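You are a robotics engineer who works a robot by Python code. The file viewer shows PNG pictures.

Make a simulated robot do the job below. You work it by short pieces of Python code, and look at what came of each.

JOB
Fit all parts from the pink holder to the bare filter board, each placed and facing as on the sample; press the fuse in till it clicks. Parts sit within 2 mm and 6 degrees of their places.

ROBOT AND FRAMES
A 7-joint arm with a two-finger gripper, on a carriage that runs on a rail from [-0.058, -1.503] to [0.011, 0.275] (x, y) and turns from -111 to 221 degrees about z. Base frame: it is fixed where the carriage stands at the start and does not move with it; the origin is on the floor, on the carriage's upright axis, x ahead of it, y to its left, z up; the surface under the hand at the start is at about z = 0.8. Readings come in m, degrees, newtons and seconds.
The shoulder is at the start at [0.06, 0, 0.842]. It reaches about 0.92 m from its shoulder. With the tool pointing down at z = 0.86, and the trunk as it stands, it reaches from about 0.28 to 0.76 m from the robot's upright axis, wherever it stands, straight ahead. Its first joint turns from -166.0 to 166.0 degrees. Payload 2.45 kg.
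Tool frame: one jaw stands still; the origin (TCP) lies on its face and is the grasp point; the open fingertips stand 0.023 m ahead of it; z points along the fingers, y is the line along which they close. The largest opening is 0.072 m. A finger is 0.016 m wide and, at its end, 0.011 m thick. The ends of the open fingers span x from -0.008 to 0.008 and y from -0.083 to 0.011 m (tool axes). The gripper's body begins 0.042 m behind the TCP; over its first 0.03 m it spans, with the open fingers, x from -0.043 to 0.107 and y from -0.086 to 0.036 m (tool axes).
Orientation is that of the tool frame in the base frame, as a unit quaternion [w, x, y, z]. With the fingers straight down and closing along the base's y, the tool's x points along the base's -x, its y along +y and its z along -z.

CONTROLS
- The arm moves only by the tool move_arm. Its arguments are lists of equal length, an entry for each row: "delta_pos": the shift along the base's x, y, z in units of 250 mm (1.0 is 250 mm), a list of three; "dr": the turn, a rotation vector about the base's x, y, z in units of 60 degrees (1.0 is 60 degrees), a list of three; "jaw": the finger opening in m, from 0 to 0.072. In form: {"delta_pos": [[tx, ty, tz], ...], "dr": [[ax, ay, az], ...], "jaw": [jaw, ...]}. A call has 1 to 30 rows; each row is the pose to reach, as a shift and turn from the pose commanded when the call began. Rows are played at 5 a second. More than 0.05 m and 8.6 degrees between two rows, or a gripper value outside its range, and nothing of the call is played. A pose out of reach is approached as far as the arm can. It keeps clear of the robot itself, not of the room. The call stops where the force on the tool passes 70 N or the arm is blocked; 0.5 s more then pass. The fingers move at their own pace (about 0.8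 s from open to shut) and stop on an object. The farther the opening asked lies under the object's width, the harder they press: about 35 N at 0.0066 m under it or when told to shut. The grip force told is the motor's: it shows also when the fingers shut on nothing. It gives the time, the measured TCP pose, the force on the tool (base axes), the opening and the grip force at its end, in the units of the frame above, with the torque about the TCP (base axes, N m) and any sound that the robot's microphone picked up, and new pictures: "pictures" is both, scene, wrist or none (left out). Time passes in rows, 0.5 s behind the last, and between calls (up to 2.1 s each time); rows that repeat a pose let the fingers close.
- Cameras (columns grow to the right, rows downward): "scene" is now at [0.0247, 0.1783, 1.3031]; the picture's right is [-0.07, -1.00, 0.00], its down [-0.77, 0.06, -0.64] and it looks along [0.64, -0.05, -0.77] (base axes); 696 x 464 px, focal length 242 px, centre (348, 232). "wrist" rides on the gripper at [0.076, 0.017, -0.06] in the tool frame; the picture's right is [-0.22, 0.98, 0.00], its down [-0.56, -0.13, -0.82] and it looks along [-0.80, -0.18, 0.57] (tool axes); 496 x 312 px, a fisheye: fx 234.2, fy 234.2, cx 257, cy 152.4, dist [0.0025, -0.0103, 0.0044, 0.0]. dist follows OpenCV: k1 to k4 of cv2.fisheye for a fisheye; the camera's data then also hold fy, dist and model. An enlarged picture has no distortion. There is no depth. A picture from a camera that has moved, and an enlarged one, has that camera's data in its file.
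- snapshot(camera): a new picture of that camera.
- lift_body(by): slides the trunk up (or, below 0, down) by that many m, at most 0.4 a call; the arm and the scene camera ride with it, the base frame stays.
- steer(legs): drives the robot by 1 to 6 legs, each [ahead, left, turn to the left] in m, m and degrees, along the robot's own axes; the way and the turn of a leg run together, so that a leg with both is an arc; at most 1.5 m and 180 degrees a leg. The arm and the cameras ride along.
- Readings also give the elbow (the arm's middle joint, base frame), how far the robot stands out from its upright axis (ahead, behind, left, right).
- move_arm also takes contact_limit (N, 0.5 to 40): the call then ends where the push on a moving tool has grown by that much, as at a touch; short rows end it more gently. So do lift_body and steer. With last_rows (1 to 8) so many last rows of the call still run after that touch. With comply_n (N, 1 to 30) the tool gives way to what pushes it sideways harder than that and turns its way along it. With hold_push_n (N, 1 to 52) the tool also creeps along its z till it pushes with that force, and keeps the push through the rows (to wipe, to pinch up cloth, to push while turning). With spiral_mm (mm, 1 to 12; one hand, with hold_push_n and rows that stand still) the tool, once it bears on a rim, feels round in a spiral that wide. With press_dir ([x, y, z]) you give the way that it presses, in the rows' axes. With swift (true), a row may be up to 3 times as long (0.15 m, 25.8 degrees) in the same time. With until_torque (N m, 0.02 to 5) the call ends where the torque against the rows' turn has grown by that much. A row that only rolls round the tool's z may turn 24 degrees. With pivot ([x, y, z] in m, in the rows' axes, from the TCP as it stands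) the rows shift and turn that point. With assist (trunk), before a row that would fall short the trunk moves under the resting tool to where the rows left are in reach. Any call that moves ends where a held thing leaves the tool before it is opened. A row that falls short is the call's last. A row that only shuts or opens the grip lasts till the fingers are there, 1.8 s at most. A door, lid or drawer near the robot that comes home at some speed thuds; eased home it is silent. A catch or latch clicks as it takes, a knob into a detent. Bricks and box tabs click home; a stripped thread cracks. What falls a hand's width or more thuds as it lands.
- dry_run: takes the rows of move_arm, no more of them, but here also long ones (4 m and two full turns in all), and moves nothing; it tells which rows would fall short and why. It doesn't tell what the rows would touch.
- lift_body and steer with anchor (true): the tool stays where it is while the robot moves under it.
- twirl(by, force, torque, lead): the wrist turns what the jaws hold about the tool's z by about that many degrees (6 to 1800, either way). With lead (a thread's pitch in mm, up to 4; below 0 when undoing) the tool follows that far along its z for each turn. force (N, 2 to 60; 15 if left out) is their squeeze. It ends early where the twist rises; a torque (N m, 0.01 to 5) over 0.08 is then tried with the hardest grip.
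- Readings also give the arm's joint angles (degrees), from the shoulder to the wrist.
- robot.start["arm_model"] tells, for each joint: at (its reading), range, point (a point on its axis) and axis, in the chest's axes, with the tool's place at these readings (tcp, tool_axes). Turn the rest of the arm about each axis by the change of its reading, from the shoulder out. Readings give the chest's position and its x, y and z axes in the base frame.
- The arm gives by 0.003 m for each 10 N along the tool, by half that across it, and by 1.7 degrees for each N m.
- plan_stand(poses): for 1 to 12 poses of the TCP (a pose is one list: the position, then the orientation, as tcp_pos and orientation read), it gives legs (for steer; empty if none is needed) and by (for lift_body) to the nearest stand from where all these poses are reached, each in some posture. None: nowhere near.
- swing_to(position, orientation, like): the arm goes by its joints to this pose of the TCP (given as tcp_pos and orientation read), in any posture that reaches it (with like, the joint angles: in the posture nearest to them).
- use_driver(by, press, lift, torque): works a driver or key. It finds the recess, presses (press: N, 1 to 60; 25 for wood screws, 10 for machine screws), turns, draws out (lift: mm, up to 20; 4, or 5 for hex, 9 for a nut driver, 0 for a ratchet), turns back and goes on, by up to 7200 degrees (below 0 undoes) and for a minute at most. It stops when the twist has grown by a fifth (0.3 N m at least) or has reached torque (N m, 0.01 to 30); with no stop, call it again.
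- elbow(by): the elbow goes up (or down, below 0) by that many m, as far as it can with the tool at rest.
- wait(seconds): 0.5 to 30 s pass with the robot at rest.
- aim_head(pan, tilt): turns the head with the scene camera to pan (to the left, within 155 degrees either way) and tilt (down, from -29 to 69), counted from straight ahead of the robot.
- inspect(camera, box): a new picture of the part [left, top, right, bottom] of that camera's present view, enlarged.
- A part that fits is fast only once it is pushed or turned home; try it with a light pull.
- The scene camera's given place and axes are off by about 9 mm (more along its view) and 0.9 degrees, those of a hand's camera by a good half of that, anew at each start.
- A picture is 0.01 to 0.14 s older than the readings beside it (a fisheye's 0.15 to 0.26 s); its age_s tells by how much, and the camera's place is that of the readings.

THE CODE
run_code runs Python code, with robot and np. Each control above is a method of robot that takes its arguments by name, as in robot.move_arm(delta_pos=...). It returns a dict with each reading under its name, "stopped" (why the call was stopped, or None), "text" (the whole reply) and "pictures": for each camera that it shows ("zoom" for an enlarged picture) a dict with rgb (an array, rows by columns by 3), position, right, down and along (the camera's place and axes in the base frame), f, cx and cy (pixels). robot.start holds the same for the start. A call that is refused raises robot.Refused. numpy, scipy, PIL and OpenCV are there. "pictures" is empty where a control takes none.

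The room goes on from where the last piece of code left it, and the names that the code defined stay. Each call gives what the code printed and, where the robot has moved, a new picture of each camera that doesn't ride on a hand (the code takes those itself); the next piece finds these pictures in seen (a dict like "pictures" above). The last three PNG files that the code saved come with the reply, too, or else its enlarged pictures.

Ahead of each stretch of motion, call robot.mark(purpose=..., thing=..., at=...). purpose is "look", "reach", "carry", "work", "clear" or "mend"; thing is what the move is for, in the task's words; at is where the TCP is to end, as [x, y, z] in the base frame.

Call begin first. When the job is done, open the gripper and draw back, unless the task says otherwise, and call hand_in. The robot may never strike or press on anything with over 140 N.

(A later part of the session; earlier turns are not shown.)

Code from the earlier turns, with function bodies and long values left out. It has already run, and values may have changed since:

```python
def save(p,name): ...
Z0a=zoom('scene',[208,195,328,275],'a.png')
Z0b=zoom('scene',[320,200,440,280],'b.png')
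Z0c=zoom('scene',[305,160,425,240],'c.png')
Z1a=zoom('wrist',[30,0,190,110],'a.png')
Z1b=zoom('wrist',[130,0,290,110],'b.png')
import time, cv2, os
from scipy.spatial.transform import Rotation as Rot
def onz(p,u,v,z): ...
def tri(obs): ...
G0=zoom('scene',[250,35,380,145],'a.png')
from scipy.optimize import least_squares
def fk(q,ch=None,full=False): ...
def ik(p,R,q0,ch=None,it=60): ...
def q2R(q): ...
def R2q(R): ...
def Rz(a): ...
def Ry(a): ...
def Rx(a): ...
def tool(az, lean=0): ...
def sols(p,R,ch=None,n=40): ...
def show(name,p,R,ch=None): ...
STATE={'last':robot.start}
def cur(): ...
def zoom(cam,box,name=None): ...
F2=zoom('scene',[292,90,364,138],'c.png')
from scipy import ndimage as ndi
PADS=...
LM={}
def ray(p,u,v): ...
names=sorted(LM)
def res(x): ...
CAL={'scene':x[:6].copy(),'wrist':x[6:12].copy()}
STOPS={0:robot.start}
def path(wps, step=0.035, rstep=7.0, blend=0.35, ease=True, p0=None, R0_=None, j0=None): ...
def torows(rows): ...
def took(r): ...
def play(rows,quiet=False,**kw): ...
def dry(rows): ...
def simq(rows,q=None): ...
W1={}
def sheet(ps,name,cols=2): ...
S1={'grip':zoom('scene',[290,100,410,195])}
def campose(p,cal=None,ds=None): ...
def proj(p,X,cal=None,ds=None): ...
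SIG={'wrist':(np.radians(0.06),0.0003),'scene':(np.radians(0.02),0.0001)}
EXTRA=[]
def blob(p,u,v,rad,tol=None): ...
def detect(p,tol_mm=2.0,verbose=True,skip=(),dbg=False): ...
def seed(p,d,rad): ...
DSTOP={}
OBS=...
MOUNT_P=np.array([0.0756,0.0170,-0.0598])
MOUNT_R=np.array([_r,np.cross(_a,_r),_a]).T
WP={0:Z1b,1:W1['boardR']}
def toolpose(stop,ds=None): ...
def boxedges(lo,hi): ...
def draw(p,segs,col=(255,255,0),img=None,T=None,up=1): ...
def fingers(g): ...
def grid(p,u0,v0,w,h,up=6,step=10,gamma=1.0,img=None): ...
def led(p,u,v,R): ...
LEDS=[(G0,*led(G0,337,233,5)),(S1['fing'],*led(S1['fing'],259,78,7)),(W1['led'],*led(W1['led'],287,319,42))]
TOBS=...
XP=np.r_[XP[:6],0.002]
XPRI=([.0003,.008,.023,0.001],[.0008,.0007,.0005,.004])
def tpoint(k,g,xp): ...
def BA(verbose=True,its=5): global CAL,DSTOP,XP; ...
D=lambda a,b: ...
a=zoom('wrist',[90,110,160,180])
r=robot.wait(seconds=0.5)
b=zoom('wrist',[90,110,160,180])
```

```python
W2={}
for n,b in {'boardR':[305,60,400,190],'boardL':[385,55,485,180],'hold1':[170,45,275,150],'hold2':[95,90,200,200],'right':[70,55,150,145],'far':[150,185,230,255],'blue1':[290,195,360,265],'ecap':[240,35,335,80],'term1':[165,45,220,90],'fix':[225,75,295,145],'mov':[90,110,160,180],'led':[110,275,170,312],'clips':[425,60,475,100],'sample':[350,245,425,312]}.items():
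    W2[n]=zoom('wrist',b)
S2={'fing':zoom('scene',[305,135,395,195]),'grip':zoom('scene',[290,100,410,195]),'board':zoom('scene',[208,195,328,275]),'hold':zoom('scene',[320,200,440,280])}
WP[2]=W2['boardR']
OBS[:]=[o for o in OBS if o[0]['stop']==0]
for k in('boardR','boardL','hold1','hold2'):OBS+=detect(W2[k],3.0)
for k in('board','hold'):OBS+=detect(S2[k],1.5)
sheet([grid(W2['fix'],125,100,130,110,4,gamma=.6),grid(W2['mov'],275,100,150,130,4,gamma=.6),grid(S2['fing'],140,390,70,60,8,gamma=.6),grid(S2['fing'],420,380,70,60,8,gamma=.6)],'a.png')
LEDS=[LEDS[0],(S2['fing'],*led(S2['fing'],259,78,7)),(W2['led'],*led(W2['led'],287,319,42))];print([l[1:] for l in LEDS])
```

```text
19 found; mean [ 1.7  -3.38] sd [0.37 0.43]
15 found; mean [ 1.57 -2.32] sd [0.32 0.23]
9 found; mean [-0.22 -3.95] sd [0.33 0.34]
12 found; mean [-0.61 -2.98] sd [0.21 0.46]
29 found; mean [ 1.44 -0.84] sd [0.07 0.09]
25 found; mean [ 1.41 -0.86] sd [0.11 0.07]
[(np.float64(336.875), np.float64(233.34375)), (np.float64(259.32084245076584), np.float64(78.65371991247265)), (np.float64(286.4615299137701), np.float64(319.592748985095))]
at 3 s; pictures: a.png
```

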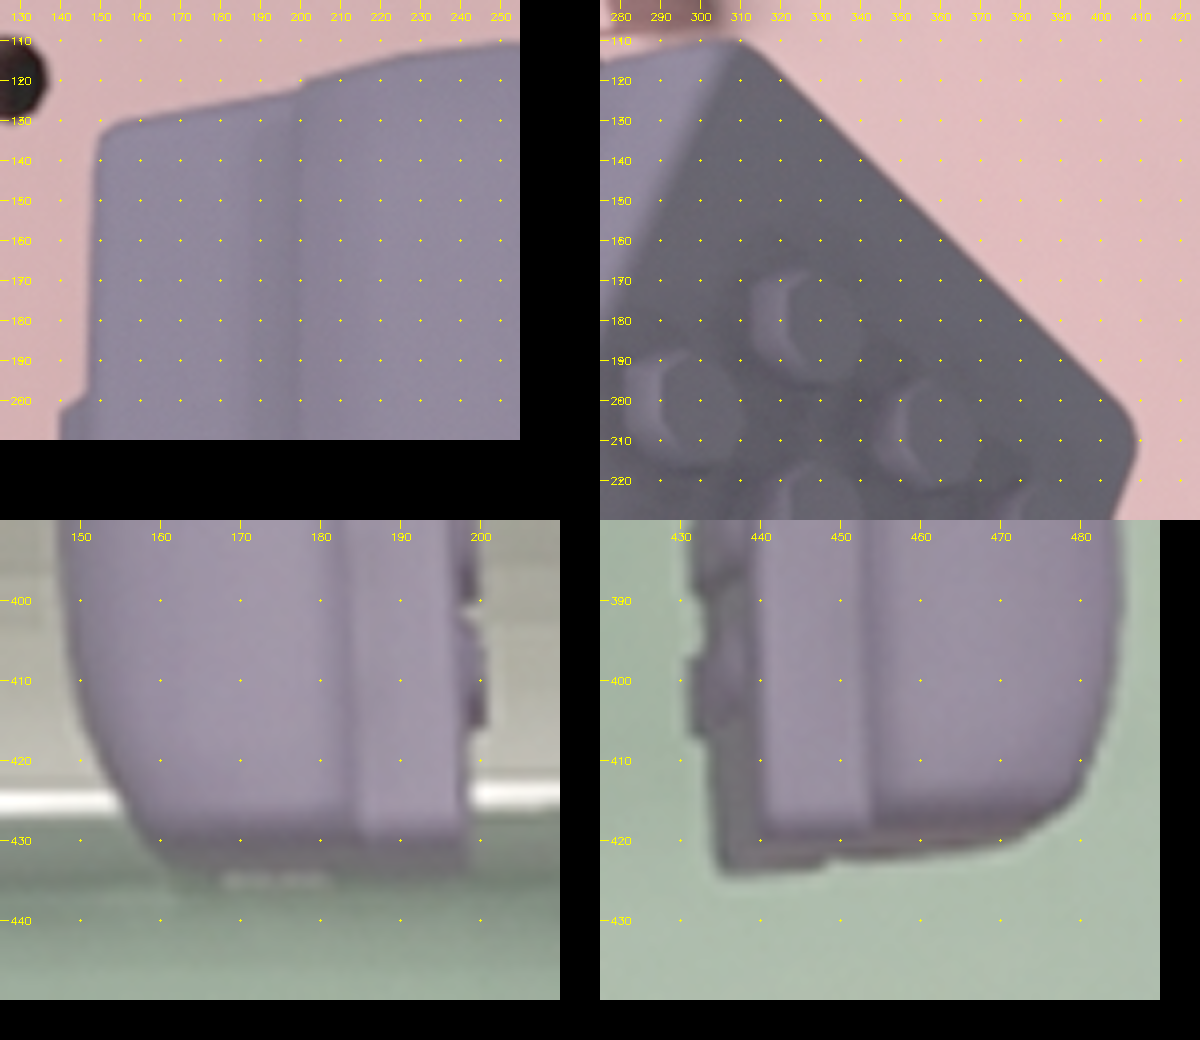

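```python
for p in (Z0a,S1['fing'],S2['board']):print(p['position'],p['right'],p['along'])
SREF={k:Z0a[k] for k in('position','right','down','along')}
def fixscene(p):
    if p['cam']=='scene':
        if np.linalg.norm(p['position']-SREF['position'])<0.001 and np.linalg.norm(p['along']-SREF['along'])<0.004:
            p.update(SREF);p.pop('_M',None)
        else:print('scene camera has moved',p['position'],p['along'])
    return p
for p in S2.values():fixscene(p)
def zoom(cam,box,name=None):
    r=robot.inspect(camera=cam,box=[float(b) for b in box]); p=dict(r['pictures']['zoom'])
    p['cam']=cam;p['stop']=STATE['stop'];fixscene(p)
    if cam=='wrist':WP.setdefault(p['stop'],p)
    if name: save(p,name)
    return p
SIG['scene']=(np.radians(0.003),0.00002)
TOBS=[(W2['fix'],'f+',149,130.5,2),(W2['mov'],'m+',309.5,106.5,2.5),(W2['mov'],'m-',412,207,2.5),(S2['fing'],'f+',197.5,429.5,1),(S2['fing'],'m+',440.5,419,1),(S2['fing'],'m-',434,425,1),(F2,'f+',142.3,442.7,1),(F2,'m+',528,430.8,1)]+[(l[0],'led',l[1],l[2],s_) for l,s_ in zip(LEDS,(0.4,0.4,1.5))]
DSTOP={}
n=BA()
print(D('chL1','chL2'),D('chL1','chL3'),D('ec1','ec2'),D('in1','in3'),D('yA1','yA2'),D('w1','w2'),D('bA1','bA2'),D('re1','re2'),D('in2','out2'))
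```

```text
[0.0247 0.1783 1.3031] [-0.0739 -0.9973  0.    ] [ 0.6382 -0.0473 -0.7684]
[0.0248 0.1783 1.3031] [-0.0739 -0.9973  0.    ] [ 0.6382 -0.0473 -0.7684]
[0.0247 0.1783 1.3031] [-0.0739 -0.9973  0.    ] [ 0.6382 -0.0473 -0.7684]
scene [ 0.15  0.2  -0.35  0.4   2.07 -9.13] [0.03 0.07 0.07 1.03 0.71 1.81]
wrist [-0.37  0.33  0.26  2.23 -2.45  7.74] [0.06 0.06 0.08 0.73 0.38 0.49]
zb,zh [0.8352 0.8132] [0.0009 0.001 ] xy sd [0.0005 0.0009] XP [  0.1    7.75  22.47  22.95 -19.07 -59.12   1.21]
median res 0.17 outliers 0 of 186 prior chi2 16.5 tool res [ 0.6 -0.3  0.1  0.2  0.1  0.1  0.9  0.1  0.4  0.4  0.2 -0.6  0.3 -0.3 -0.3  0.6  0.1 -0.2 -0.1 -0.1 -0.1 -0.1]
('wrist', 0) [ 0.    0.03 -0.03 -0.17  0.09  0.04]
('wrist', 2) [ 0.03 -0.05  0.03  0.19 -0.09 -0.04]
29.96 14.94 9.99 18.98 27.39 21.96 14.98 7.59 191.67
at 3 s; pictures: none, as the robot has not moved
```

```python
from scipy.spatial import ConvexHull
_s=np.array([[np.cos(a)*np.cos(b),np.sin(a)*np.cos(b),np.sin(b)] for a in np.linspace(0,np.pi/2,4) for b in np.linspace(0,np.pi/2,4)])
def rbox(d,r):
    W,T,H=d;out=[]
    for sx in(-1,1):
        for sy in(-1,1):
            for sz in(-1,1):
                s=np.array([sx,sy,sz]);out.append((np.array([W/2-r,T/2-r,H/2-r])+r*_s)*s+[0,0,H/2])
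    return np.concatenate(out)
def lying(az,front_up=True):
    # part frame: Z to its top, -Y its front; az = azimuth of its top
    Z=np.array([np.cos(np.radians(az)),np.sin(np.radians(az)),0]);Y=np.array([0,0,-1. if front_up else 1.]);return np.array([np.cross(Y,Z),Y,Z]).T
def standing(front_az):
    Y=-np.array([np.cos(np.radians(front_az)),np.sin(np.radians(front_az)),0]);Z=np.array([0,0,1.]);return np.array([np.cross(Y,Z),Y,Z]).T
def lab(p):
    if '_lab' not in p:
        L=cv2.cvtColor(p['rgb'].astype(np.float32)/255,cv2.COLOR_RGB2Lab);L[...,0]*=p.get('Lw',0.6);p['_lab']=cv2.GaussianBlur(L,(0,0),0.7)
    return p['_lab']
def edgepts(p,X,rng_mm,mask=None,minlen=6):
    uv=proj(p,X);h=ConvexHull(uv).vertices;o,M=campose(p);sc=p['f']/((X.mean(0)-o)@M[:,2])
    Rg=max(2.5,rng_mm*1e-3*sc);L=lab(p);H,W=L.shape[:2];out=[]
    ts=np.arange(-Rg,Rg+.01,0.25)
    for i,j in zip(h,np.roll(h,-1)):
        e=uv[j]-uv[i];l=np.linalg.norm(e)
        if l<max(minlen,0.002*sc):continue
        nrm=np.array([e[1],-e[0]])/l
        for a in np.linspace(0.08,0.92,max(3,int(l/sc/0.001))):
            c=uv[i]+a*e
            if min(c[0],c[1],W-c[0],H-c[1])<Rg+3:continue
            if mask is not None and mask(c):continue
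            pr=0
            for k in(-1,0,1):
                q=c+ts[:,None]*nrm+k*e/l-0.5
                pr=pr+np.stack([ndi.map_coordinates(L[...,ch],[q[:,1],q[:,0]],order=1) for ch in range(3)],1)/3
            g=np.linalg.norm(ndi.gaussian_filter1d(pr,3,axis=0,order=1,mode='nearest'),axis=1)*4
            m=np.argmax(g*(1-0.3*np.abs(ts)/Rg))
            if m<2 or m>len(ts)-3 or g[m]<0.8:continue
            lo,hi=max(0,m-5),min(len(ts),m+6);w=np.clip(g[lo:hi]-0.6*g[m],0,None)
            out.append((i,j,a,c+nrm*(w@ts[lo:hi])/w.sum(),nrm,sc))
    return out
def fitmodel(model,x0,pics,prior=None,rngs=(2.5,1.5,0.8,0.6),masks=None,extra=None,verbose=True):
    # model(x)->Nx3 points of a convex body; fits its outline in pics
    x=np.array(x0,float)
    for rg in rngs:
        E=[edgepts(p,model(x),rg,None if masks is None else masks[k]) for k,p in enumerate(pics)]
        def res(y):
            X=model(y);r=[]
            for p,e in zip(pics,E):
                if not e:continue
                uv=proj(p,X);i,j,a,c,nrm,sc=map(np.array,zip(*e))
                r.append(((uv[i]*(1-a[:,None])+uv[j]*a[:,None]-c)*nrm).sum(1)/np.maximum(0.5,0.0001*sc))
            if prior is not None:r.append((y-np.array(x0))/np.array(prior))
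            if extra is not None:r.append(extra(y))
            return np.concatenate(r)
        s=least_squares(res,x,loss='cauchy',f_scale=1.0 if rg<1.1 else 2.5,x_scale='jac');x=s.x
    sd=np.sqrt(np.diag(np.linalg.pinv(s.jac.T@s.jac)))
    if verbose:print('fit',x.round(4),'sd',sd.round(4),'n',[len(e) for e in E],'inl',(np.abs(s.fun)<1.5).mean().round(2))
    fitmodel.E=E
    return x
def outline(p,X,img=None,col=(255,0,255),up=1):
    h=ConvexHull(proj(p,X)).vertices
    return draw(p,[(X[i],X[j]) for i,j in zip(h,np.roll(h,-1))],col,img,up=up)
def crop(p,X,img=None,size=400,margin=0.35):
    uv=proj(p,X);c=(uv.min(0)+uv.max(0))/2;h=(uv.max(0)-uv.min(0)).max()*(0.5+margin)
    s=size/(2*h);A=np.array([[s,0,-(c[0]-h)*s+0.5*s-0.5],[0,s,-(c[1]-h)*s+0.5*s-0.5]])
    q={k:v for k,v in p.items() if k!='_lab'};q['rgb']=cv2.warpAffine(p['rgb'],A,(size,size),flags=cv2.INTER_CUBIC)
    q['f']=p['f']*s;q['cx']=(p['cx']-(c[0]-h))*s;q['cy']=(p['cy']-(c[1]-h))*s
    return q
def liemodel(up=True,r=0.0008):
    # x: x,y of the pin face's middle, azimuth of top, table z, W,T,H
    return lambda x: rbox(x[4:7],r)@lying(x[2],up).T+[x[0],x[1],x[3]+x[5]/2]
for n_,o in {'t1 c1':[(Z0b,291,402),(W2['term1'],334,170)],'t1 c2':[(Z0b,364,400),(W2['term1'],167,203)],'t1 c3':[(Z0b,358,355),(W2['term1'],192,340)],'t1 low':[(Z0b,291,422),(W2['term1'],375,195)],'y1':[(Z0c,409,306),(W2['far'],342,110)],'y1b':[(Z0c,458,291),(W2['far'],261,151)]}.items():print(n_,*tri(o))
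sheet([W2['term1'],W2['far'],W2['right'],W2['blue1'],W2['clips'],W2['sample']],'a.png',3)
```

```text
t1 c1 [0.31   0.1018 0.8176] [0.21, 0.21]
t1 c2 [0.3092 0.0723 0.8168] [0.18, 0.18]
t1 c3 [0.3306 0.0716 0.817 ] [0.41, 0.41]
t1 low [0.3102 0.1012 0.8007] [0.54, 0.54]
y1 [0.5006 0.0609 0.8099] [0.08, 0.08]
y1b [0.5105 0.0345 0.8087] [0.14, 0.14]
at 3 s; pictures: a.png
```

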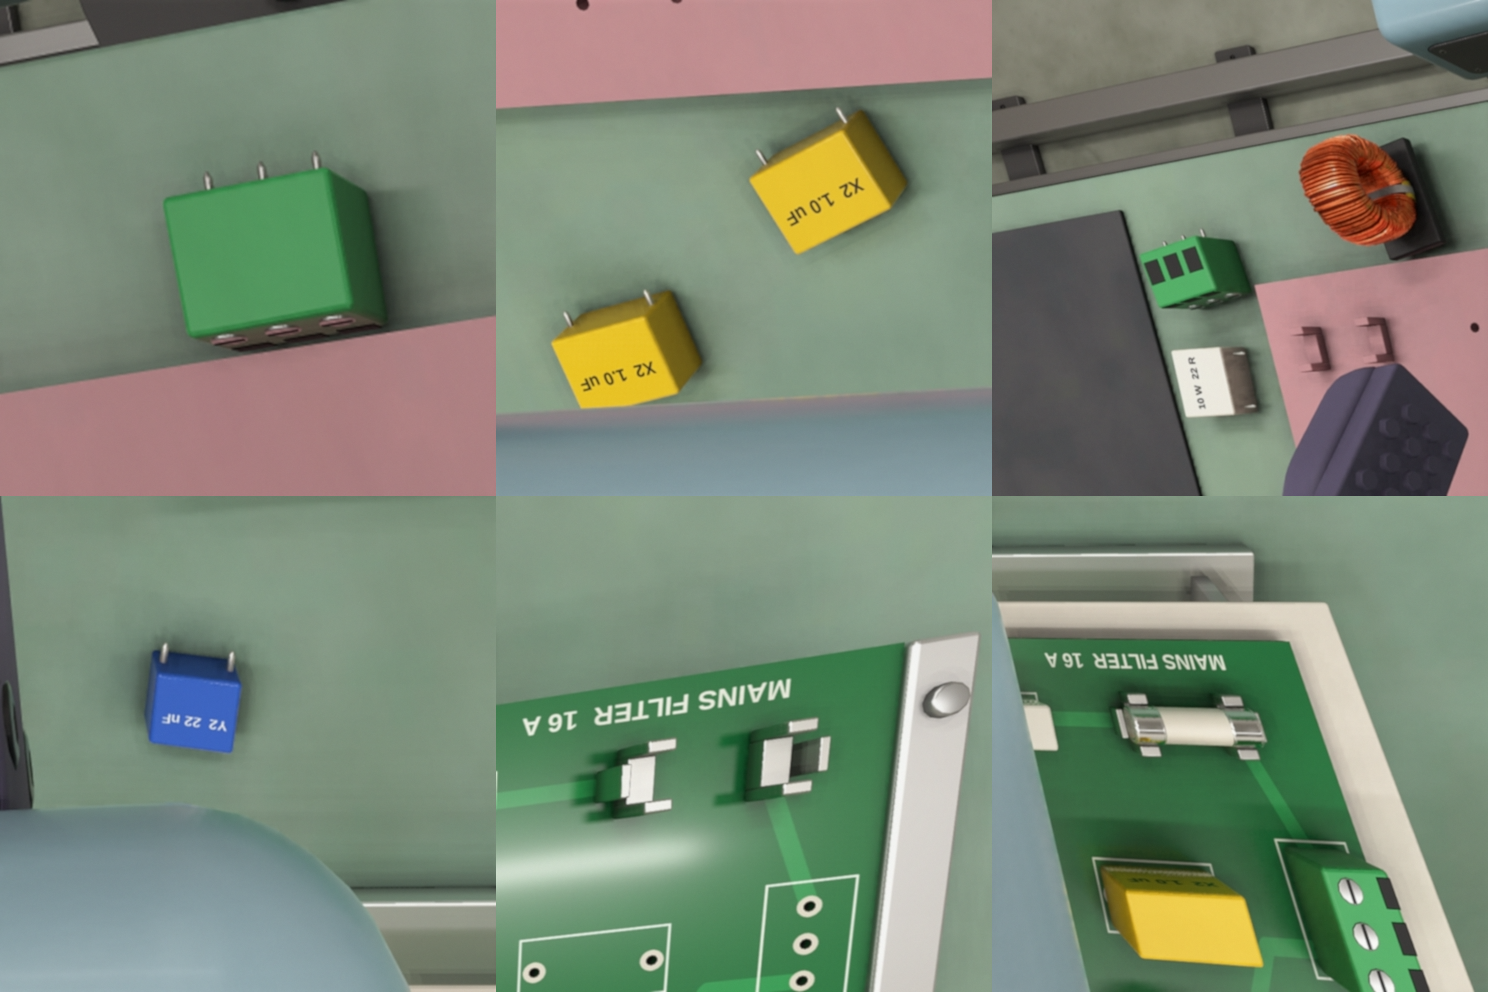

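```python
def box_around(cam,X,half):
    # a box of the camera's plain picture round the 3D point X, half = half size in m
    if cam=='scene':
        p=dict(SREF,f=242.,cx=348,cy=232,cam='scene',stop=-1);o,M=campose(p);u,v=proj(p,X);h=half*242/((X-o)@M[:,2])
        return [max(0,u-1.5*h),max(0,v-h),min(696,u+1.5*h),min(464,v+h)]
    if STATE['stop'] not in WP: zoom('wrist',[200,100,300,200])
    o,M=campose(WP[STATE['stop']]);Y=(np.asarray(X)-o)@M;r=np.hypot(Y[0],Y[1]);th=np.arctan2(r,Y[2])
    td=th*(1+.0025*th**2-.0103*th**4+.0044*th**6);u,v=257+234.2*td*Y[0]/r,152.4+234.2*td*Y[1]/r;h=half*234.2/np.linalg.norm(Y)
    b=[max(0,u-h),max(0,v-h),min(496,u+h),min(312,v+h)]
    return b if b[2]-b[0]>8 and b[3]-b[1]>8 else None
def at(cam,X,half=0.03):
    b=box_around(cam,np.array(X,float),half)
    return None if b is None else zoom(cam,b)
SP={k:at('scene',X,0.035) for k,X in {'t1':[.32,.087,.81],'y1':[.52,.052,.81],'y2':[.565,-.017,.81],'b1':[.555,.222,.807],'relay':[.63,.025,.815],'chA':[.54,.14,.82],'ec':[.34,.245,.82],'fuse':[.325,.175,.807],'clips':[.38,.41,.842]}.items()}
WQ={k:at('wrist',X,0.03) for k,X in {'t2':[.30,-.125,.81],'w':[.348,-.135,.81],'chB':[.305,-.012,.82],'ec':[.34,.245,.82],'fuse':[.325,.175,.807],'b2':[.46,-.135,.807]}.items()}
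PART={}
pics=[SP['t1'],W2['term1'],Z1a]
x=fitmodel(liemodel(False),[.3097,.087,-2,.801,.030,.016,.022],pics[:2],prior=[.003,.003,5,.003,.002,.002,.002]);PART['t1']=x
ims=[outline(crop(p,liemodel(False)(x)),liemodel(False)(x)) for p in pics]
pics=[SP['y1'],W2['far'],Z1b]
x=fitmodel(liemodel(),[.509,.049,20.5,.801,.032,.014,.024],pics,prior=[.003,.003,5,.003,.002,.002,.002]);PART['y1']=x
ims+=[outline(crop(p,liemodel()(x)),liemodel()(x)) for p in pics]
sheet(ims,'a.png',3)
pics=[SP['b1'],W2['blue1'],Z1b]
x=fitmodel(liemodel(),[.549,.222,-14,.801,.018,.010,.016],pics,prior=[.003,.003,5,.003,.002,.002,.002]);PART['b1']=x
ims=[outline(crop(p,liemodel()(x)),liemodel()(x)) for p in pics]
pics=[SP['y2'],Z1b]
x=fitmodel(liemodel(),[.556,-.021,12,*PART['y1'][3:]],pics,prior=[.003,.003,5,.0003,.0002,.0002,.0002]);PART['y2']=x
ims+=[outline(crop(p,liemodel()(x)),liemodel()(x)) for p in pics]
sheet(ims,'b.png',3)
sheet(list(WQ.values()),'c.png',3)
```

```text
fit [ 0.3084  0.0862 -1.531   0.8022  0.0298  0.014   0.0236] sd [0.     0.     0.087  0.0001 0.0001 0.0001 0.0001] n [98, 104] inl 0.83
fit [ 0.5097  0.0492 21.1728  0.8013  0.0317  0.0149  0.0247] sd [0.     0.     0.0783 0.     0.     0.0001 0.    ] n [108, 112, 118] inl 0.95
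fit [  0.5518   0.2231 -12.6917   0.8014   0.0188   0.012    0.0124] sd [0.0001 0.     0.2216 0.0001 0.     0.0001 0.0001] n [58, 63, 65] inl 0.87
fit [ 0.5565 -0.0214 10.8306  0.8012  0.0317  0.0149  0.0247] sd [0.0001 0.     0.1132 0.0001 0.     0.0001 0.0001] n [110, 118] inl 0.98
at 3 s; pictures: a.png, b.png, c.png
```

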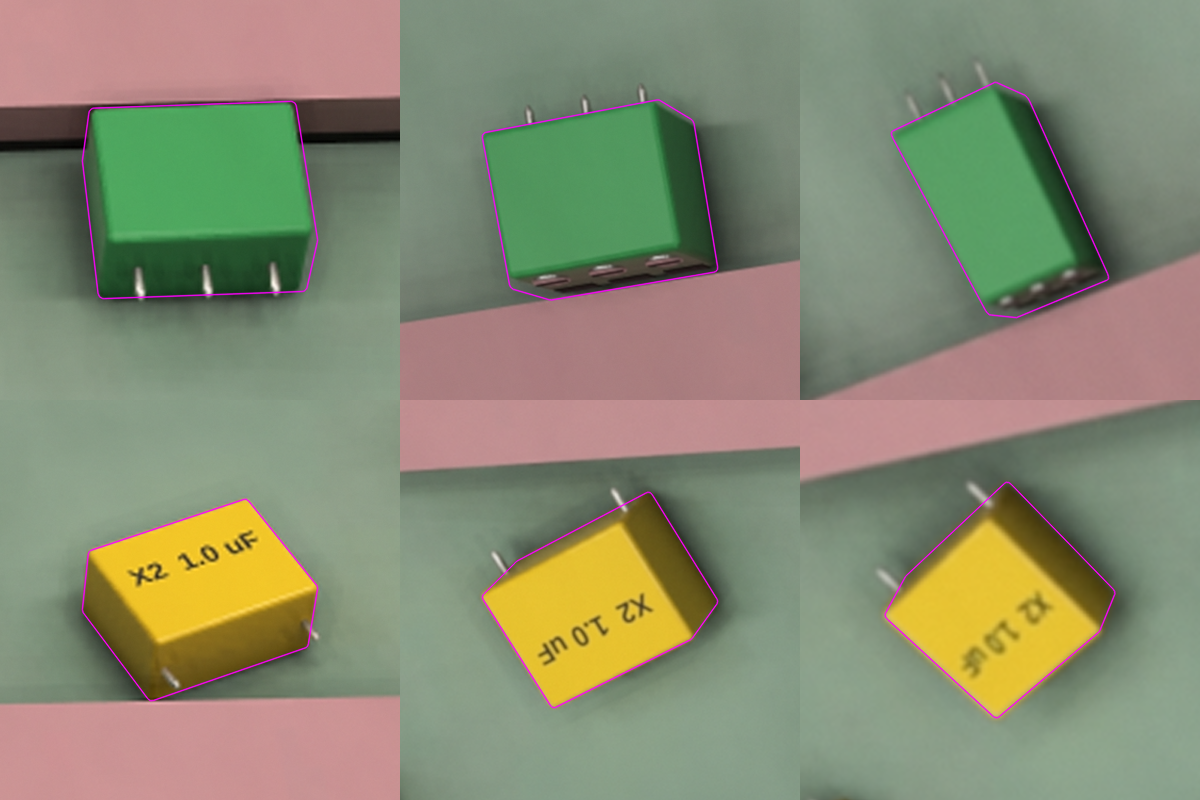

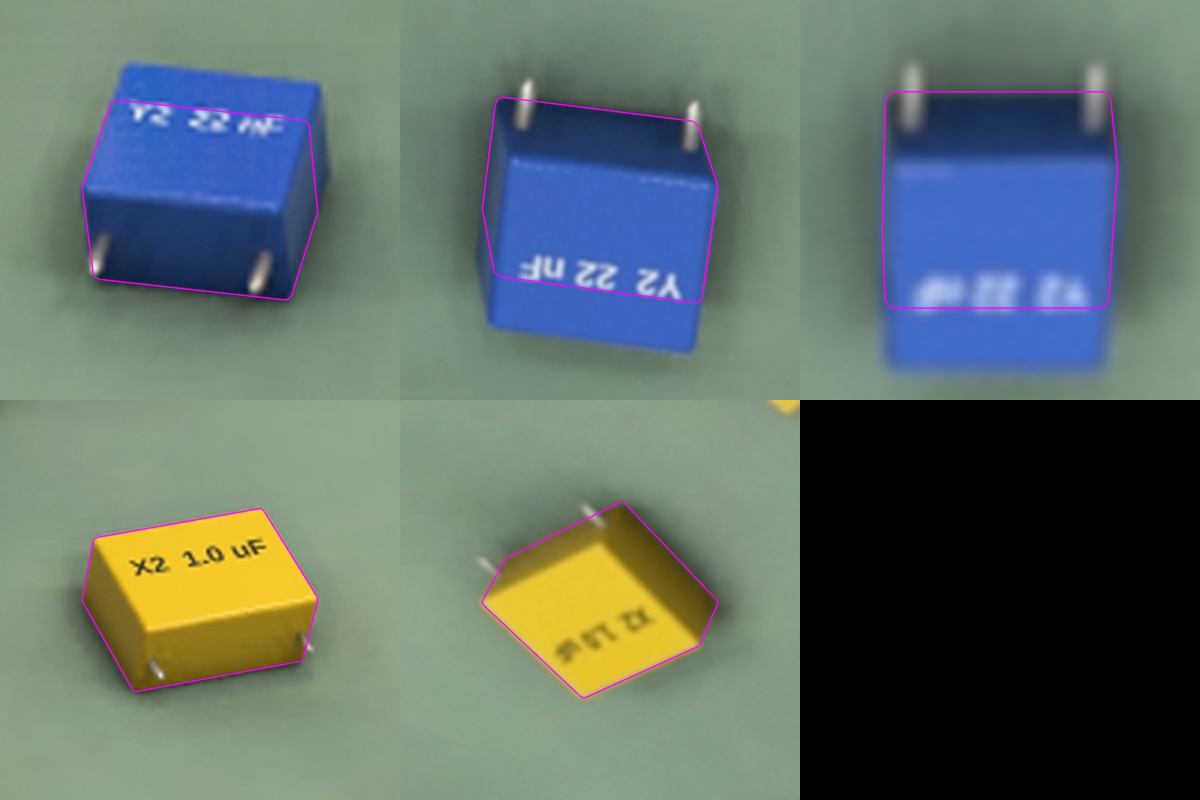

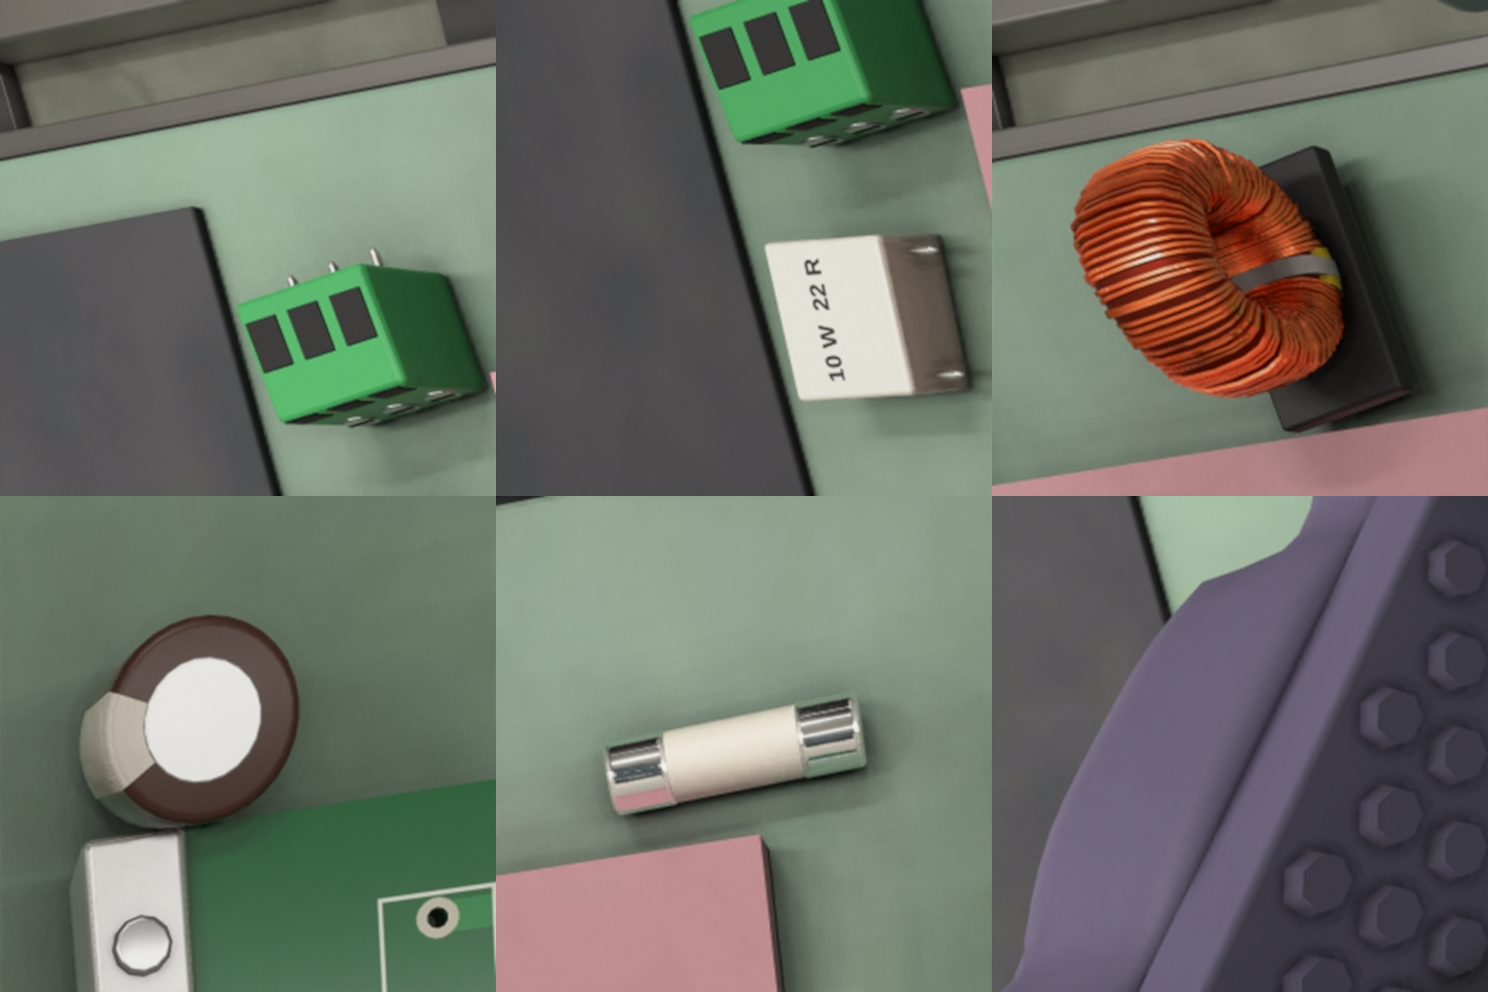

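```python
ZT=0.8013
def showfit(model,x,pics,extra=None):
    out=[]
    for p in pics:
        X=model(x);q=crop(p,X);im=outline(q,X)
        if extra is not None:im=draw(q,extra,(0,255,255),im)
        out.append(im)
    return out
def pinsegs(t,R,pins,L=0.005): return [(t+R@np.array([a,b,0]),t+R@np.array([a,b,-L])) for a,b in pins]
def liepose(x,up=True): return np.array([x[0],x[1],x[3]+x[5]/2]),lying(x[2],up)
PINS={'t':[(-.0095,0),(0,0),(.0095,0)],'y':[(-.01375,0),(.01375,0)],'b':[(-.0075,0),(.0075,0)],'w':[(-.011,0),(.011,0)]}
pics=[SP['b1'],W2['blue1'],Z1b]
x=fitmodel(liemodel(),[.5518,.2231,-12.7,ZT,.0188,.012,.018],pics,prior=[.003,.003,5,.0001,.002,.002,.002],rngs=(1.2,.8,.6));PART['b1']=x
ims=showfit(liemodel(),x,pics,pinsegs(*liepose(x),PINS['b']))
print([tri([(Z1a,*a),(WQ['w'],*b)]) for a,b in [((140,268),(270,243)),((178,307),(304,400)),((160,262),(383,236))]])
print([tri([(Z1a,*a),(WQ['t2'],*b)]) for a,b in [((67,201),(238,305)),((86,181),(366,264)),((103,237),(281,421))]])
print(onz(Z1a,288,398,.808))
pics=[SP['t1'],W2['term1'],Z1a]
x=fitmodel(liemodel(False),[.3088,.0862,-1.5,ZT+.0002,.030,.016,.022],pics,prior=[.003,.003,5,.0001,.002,.0001,.002],rngs=(1.2,.8,.6));PART['t1']=x
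ims+=showfit(liemodel(False),x,pics,pinsegs(*liepose(x,False),PINS['t']))
sheet(ims,'a.png',3)
```

```text
fit [  0.5519   0.2232 -12.5839   0.8013   0.0188   0.0118   0.0178] sd [0.0001 0.     0.1483 0.0001 0.     0.0001 0.0001] n [68, 74, 76] inl 0.99
[(array([ 0.3473, -0.1213,  0.8208]), [0.11, 0.11]), (array([ 0.3736, -0.1264,  0.8188]), [0.1, 0.1]), (array([ 0.3481, -0.1071,  0.8129]), [0.33, 0.33])]
[(array([ 0.3103, -0.1201,  0.8232]), [0.68, 0.68]), (array([ 0.3073, -0.0942,  0.8206]), [0.24, 0.24]), (array([ 0.3227, -0.1607,  0.7873]), [0.7, 0.7])]
[ 0.4689 -0.1202  0.808 ]
fit [ 0.309   0.0866 -1.3388  0.8013  0.0285  0.0174  0.0212] sd [0.     0.     0.084  0.0001 0.     0.0001 0.    ] n [101, 105, 149] inl 0.88
at 3 s; pictures: a.png
```

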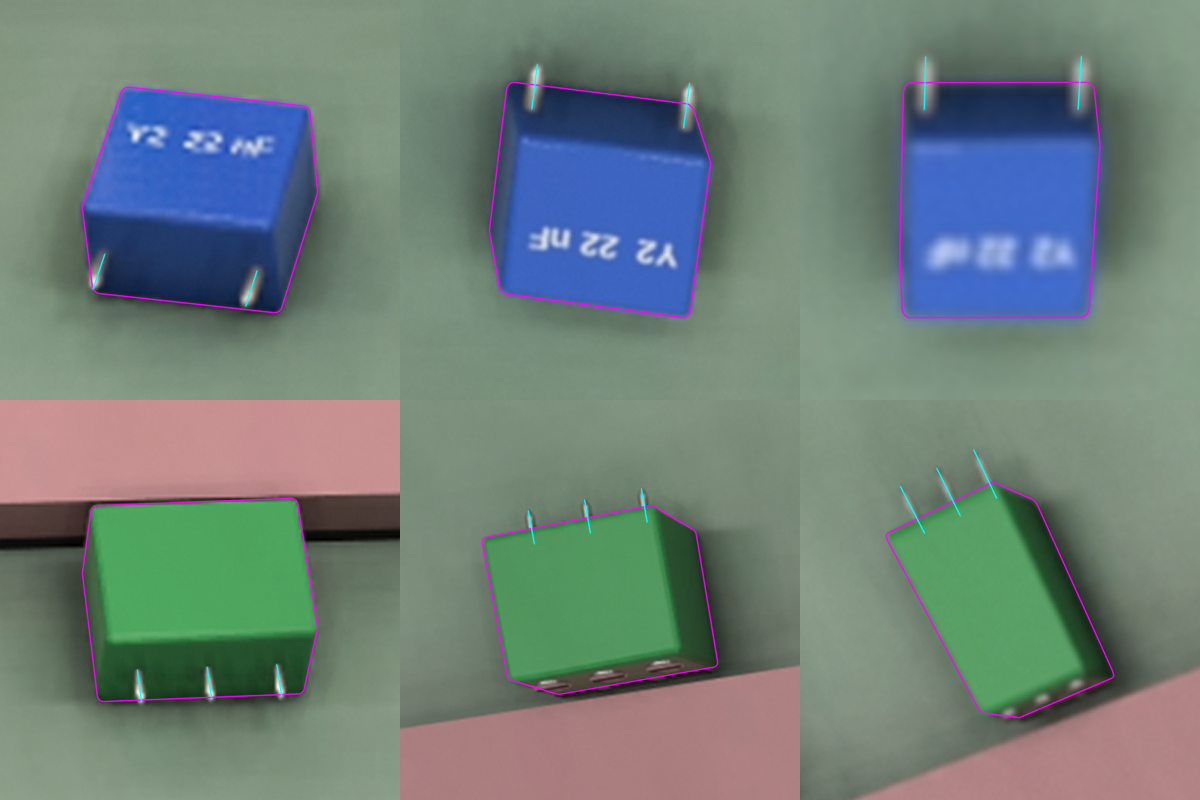

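```python
pics=[WQ['w'],Z1a]
for p in pics:p.pop('_lab',None)
print(onz(WQ['w'],270,243,.814),onz(WQ['w'],304,400,.814),onz(WQ['w'],383,236,.814),onz(WQ['w'],418,395,.814),onz(WQ['w'],445,235,ZT),onz(WQ['w'],476,388,ZT))
print([onz(WQ['t2'],*a,.819) for a in [(238,305),(366,264),(281,421),(405,385)]])
a,b,c,d=[onz(WQ['w'],*a,.814) for a in[(270,243),(304,400),(383,236),(418,395)]]
az=np.degrees(np.arctan2(*((a+b-c-d)[1::-1])))
x=fitmodel(liemodel(),[*((c+d)/2)[:2],az,ZT,np.linalg.norm(c-d),.0127,np.linalg.norm(a-c)],pics,prior=[.003,.003,8,.0001,.002,.002,.002],rngs=(2,1.2,.8,.6));PART['w']=x
ims=showfit(liemodel(),x,pics,pinsegs(*liepose(x),PINS['w']))
a,b,c,d=[onz(WQ['t2'],*a,.819) for a in [(281,421),(405,385),(238,305),(366,264)]]
az=np.degrees(np.arctan2(*((a+b-c-d)[1::-1])))
pics=[WQ['t2'],Z1a]
x=fitmodel(liemodel(),[*((c+d)/2)[:2],az,ZT,.0285,.0174,.0212],pics,prior=[.003,.003,8,.0001,.001,.001,.001],rngs=(2,1.2,.8,.6));PART['t2']=x
ims+=showfit(liemodel(),x,pics,pinsegs(*liepose(x),PINS['t']))
x=fitmodel(liemodel(),[.468,-.112,-85,ZT,.0188,.0118,.0178],[Z1a],prior=[.005,.005,15,.0001,.0001,.0001,.0001],rngs=(4,3,2));PART['b2']=x
ims+=showfit(liemodel(),x,[Z1a],pinsegs(*liepose(x),PINS['b']))
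sheet(ims,'a.png',3)
sheet([SP[k] for k in('relay','chA','ec','clips')],'b.png')
sheet([W2['sample'],at('scene',[.64,.25,.87],.09)],'c.png')
```

```text
[ 0.3461 -0.1292  0.814 ] [ 0.3734 -0.1322  0.814 ] [ 0.3485 -0.1063  0.814 ] [ 0.3759 -0.1088  0.814 ] [ 0.3483 -0.1074  0.8013] [ 0.3757 -0.1103  0.8013]
[array([ 0.3087, -0.1242,  0.819 ]), array([ 0.3067, -0.0956,  0.819 ]), array([ 0.3296, -0.1228,  0.819 ]), array([ 0.3278, -0.095 ,  0.819 ])]
fit [  0.3621  -0.1079 -95.7813   0.8013   0.0278   0.0114   0.0253] sd [0.     0.0001 0.0907 0.0001 0.     0.0005 0.0006] n [111, 157] inl 0.97
fit [ 0.3075 -0.11    4.7804  0.8032  0.0275  0.0167  0.0206] sd [0.0001 0.0004 0.1246 0.0004 0.0001 0.0001 0.    ] n [110, 151] inl 0.82
fit [  0.4672  -0.1129 -73.3807   0.8013   0.0186   0.0118   0.0178] sd [0.0002 0.0002 1.0603 0.0001 0.0001 0.0001 0.0001] n [72] inl 0.99
at 3 s; pictures: a.png, b.png, c.png
```

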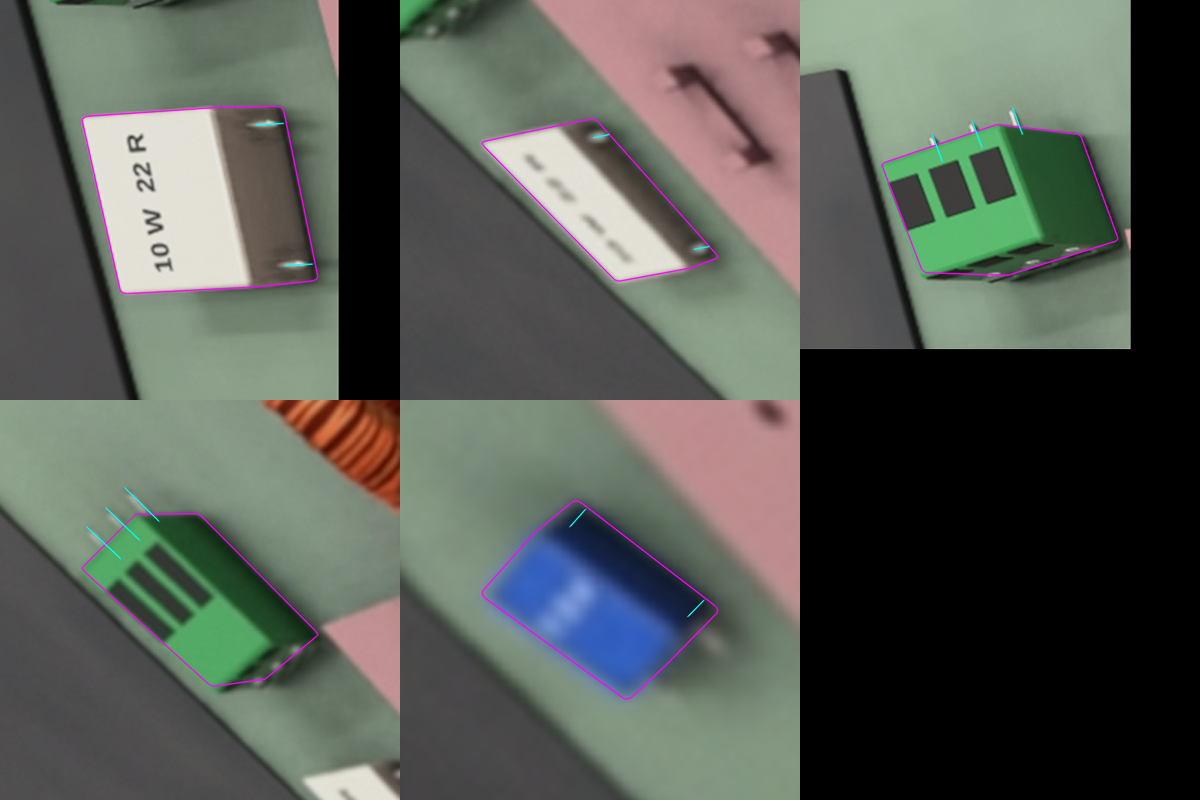

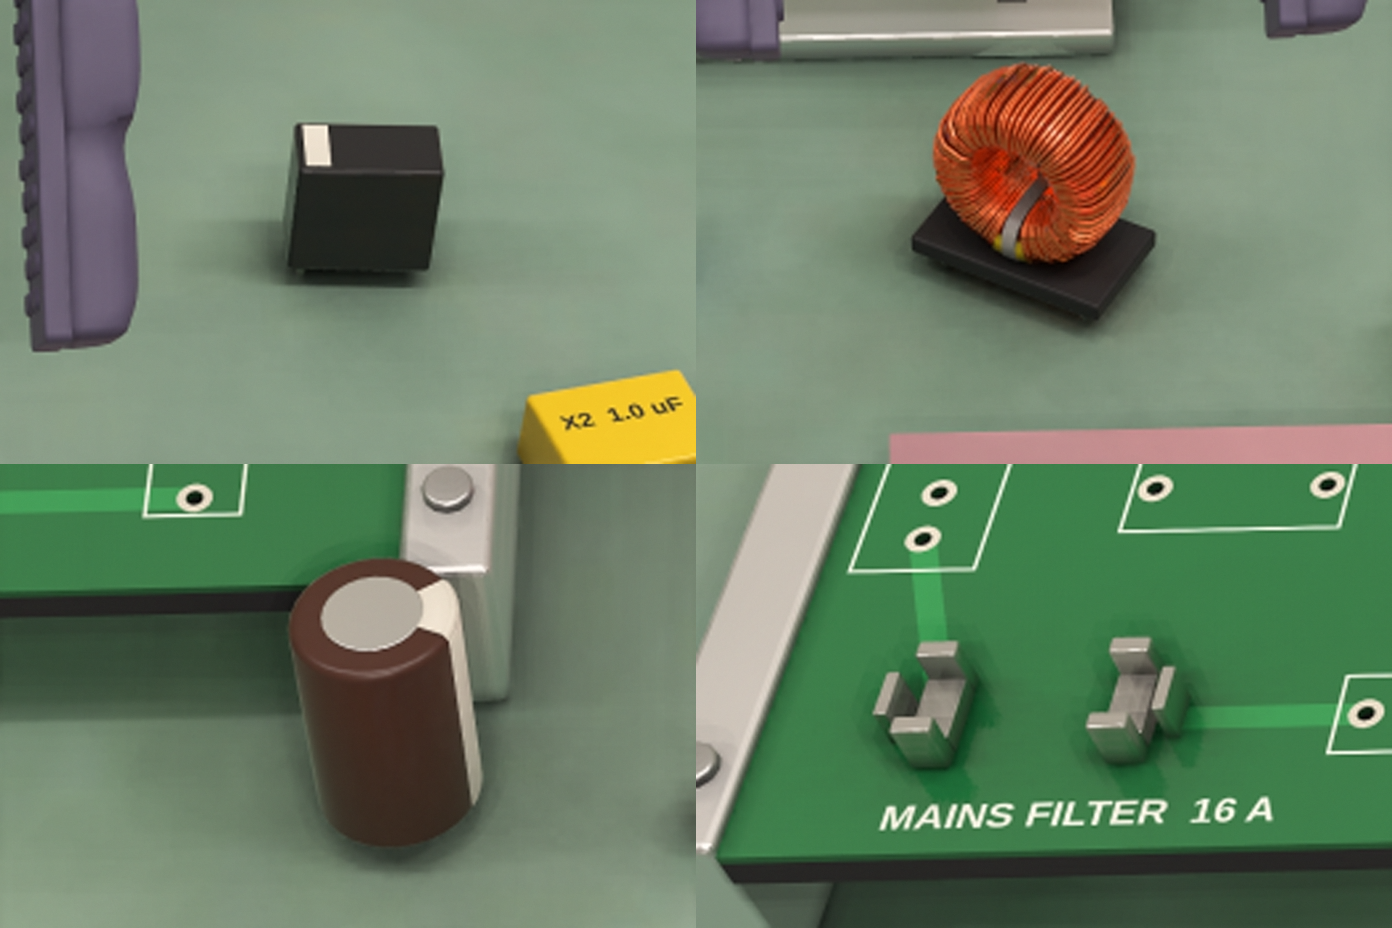

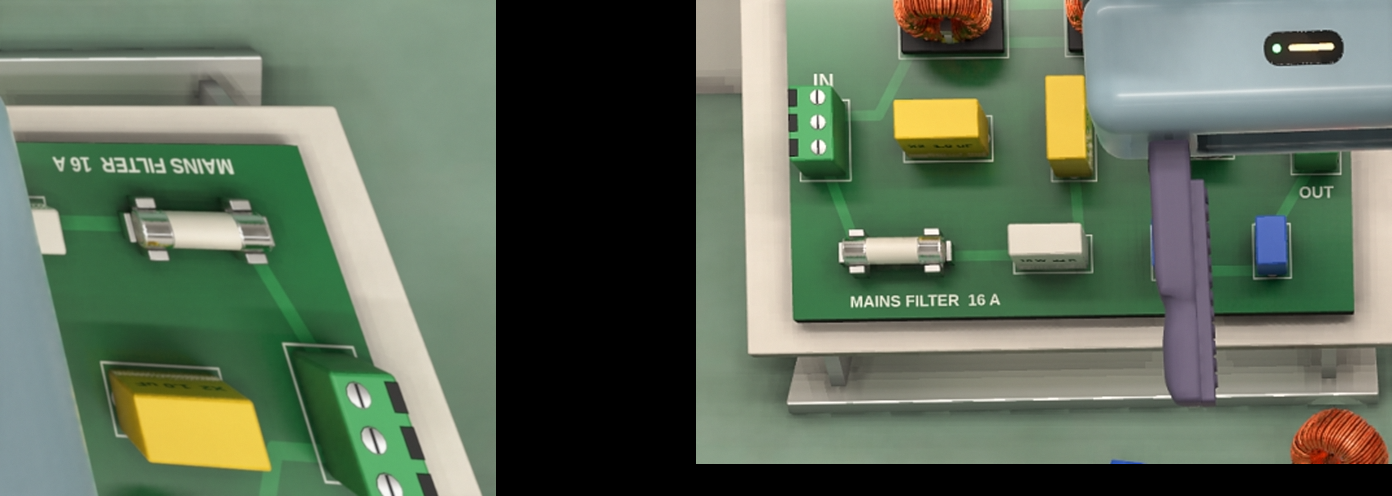

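```python
def toolT(stop): return toolpose(stop)
def intool(p):
    # the same picture with its camera given in the tool frame
    o,M=campose(p);t,R=toolpose(p['stop']);q={k:v for k,v in p.items() if k not in('_M',)}
    M=R.T@M;q.update(position=R.T@(o-t),right=M[:,0],down=M[:,1],along=M[:,2],cam='none');return q
CAL['none']=np.zeros(6)
_BA=BA
def BA(**k):
    n=_BA(**k);CAL['none']=np.zeros(6);return n
def cambox(x): return rbox(x[3:6],0.003)@MOUNT_R.T+MOUNT_P+MOUNT_R@(x[:3]-[0,0,x[5]])
pics=[intool(G0),intool(S2['grip'])]
x0=np.array([0,0,0.,.03,.03,.028])
ims=showfit(cambox,x0,pics)
m0=lambda c:(c[1]<235 and c[0]>190) or (c[0]>245 and c[1]<270)
x=fitmodel(cambox,x0,pics,prior=[.003]*6,rngs=(5,3,2,1),masks=[m0,lambda c:c[0]>205 and c[1]<150]);print(x)
ims+=showfit(cambox,x,pics);sheet(ims,'a.png')
X=cambox(x);print(X.min(0),X.max(0));CAMX=x
for th in(30,34,36,38,40,42,45):print(th,(((.023-X[:,2])*np.cos(np.radians(th))-X[:,0]*np.sin(np.radians(th))).min()*1000).round(1))
```

```text
fit [-0.003  -0.0016 -0.0095  0.03    0.038   0.0203] sd [0.0001 0.0001 0.0001 0.0002 0.0002 0.0002] n [69, 64] inl 0.39
[-0.003  -0.0016 -0.0095  0.03    0.038   0.0203]
[ 0.0726 -0.0001 -0.09  ] [ 0.1131  0.0356 -0.0496]
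30 13.2
34 4.5
36 0.1
38 -4.7
40 -9.6
42 -14.4
45 -21.5
at 3 s; pictures: a.png
```

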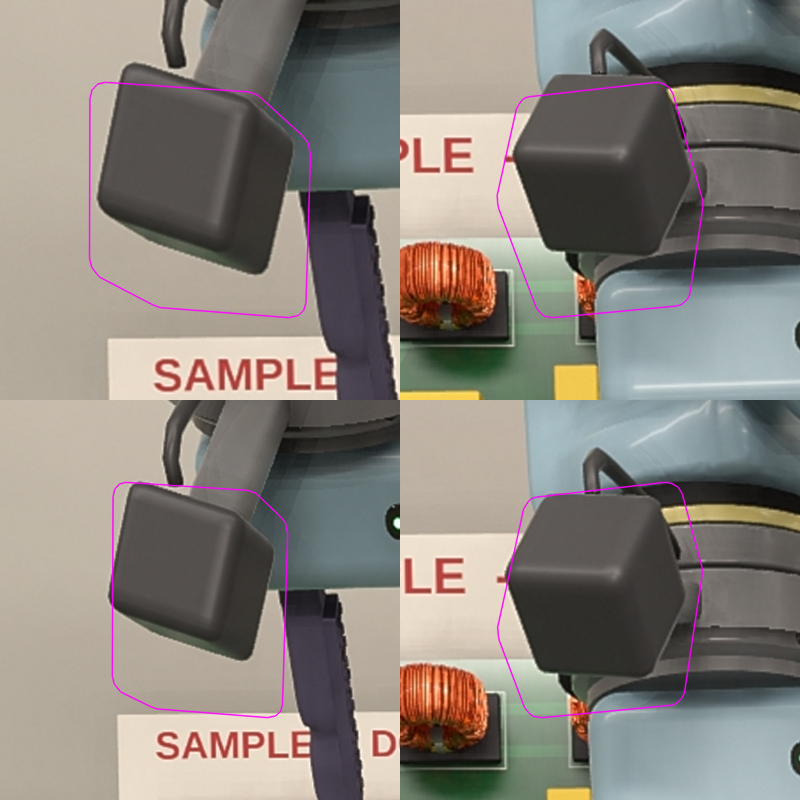

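```python
cq=[crop(p,cambox(x0)) for p in pics]
cs=[tri([(cq[0],*a),(cq[1],*b)]) for a,b in [((124,62),(155,75)),((246,97),(267,76)),((230,250),(228,152)),((97,208),(112,152)),((264,275),(258,254)),((294,135),(292,178))]]
for c in cs:print(c)
c=np.array([k[0] for k in cs])
ez=(c[4]-c[2]+c[5]-c[1]);ez/=np.linalg.norm(ez);ex=c[1]-c[0]+c[2]-c[3];ex-=ez*(ex@ez);ex/=np.linalg.norm(ex);Rc=np.array([ex,np.cross(ez,ex),ez]).T
def cambox(x): return rbox(x[3:6],0.0025)@(Rc@Rot.from_rotvec(x[6:9]).as_matrix()).T+x[:3]
x0=np.r_[c[:4].mean(0),.025,.025,.022,0,0,0]
x=fitmodel(cambox,x0,pics,prior=[.003]*6+[.1]*3,rngs=(2,1.5,1,1));print(x)
sheet(showfit(cambox,x,pics),'a.png')
CAMPTS=cambox(x);X=CAMPTS;print(X.min(0),X.max(0))
for th in(30,34,36,38,40,42,45):print(th,(((.023-X[:,2])*np.cos(np.radians(th))-X[:,0]*np.sin(np.radians(th))).min()*1000).round(1))
```

```text
(array([ 0.0876,  0.0273, -0.0904]), [0.26, 0.26])
(array([ 0.0945,  0.0071, -0.0872]), [0.75, 0.75])
(array([ 0.1082,  0.013 , -0.0692]), [0.45, 0.45])
(array([ 0.0997,  0.0344, -0.0728]), [0.01, 0.01])
(array([ 0.0903,  0.0102, -0.0573]), [0.35, 0.35])
(array([ 0.0768,  0.0033, -0.075 ]), [0.11, 0.11])
fit [ 0.0976  0.021  -0.0804  0.0234  0.0235  0.0224 -0.0279  0.046   0.0133] sd [0.0001 0.0001 0.0001 0.0001 0.0001 0.0001 0.0047 0.006  0.0038] n [90, 91] inl 0.89
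[ 0.0976  0.021  -0.0804  0.0234  0.0235  0.0224 -0.0279  0.046   0.0133]
[ 0.0716  0.0034 -0.0902] [ 0.106   0.0346 -0.0574]
30 24.4
34 16.0
36 11.8
38 7.1
40 2.3
42 -2.6
45 -9.9
at 3 s; pictures: a.png
```

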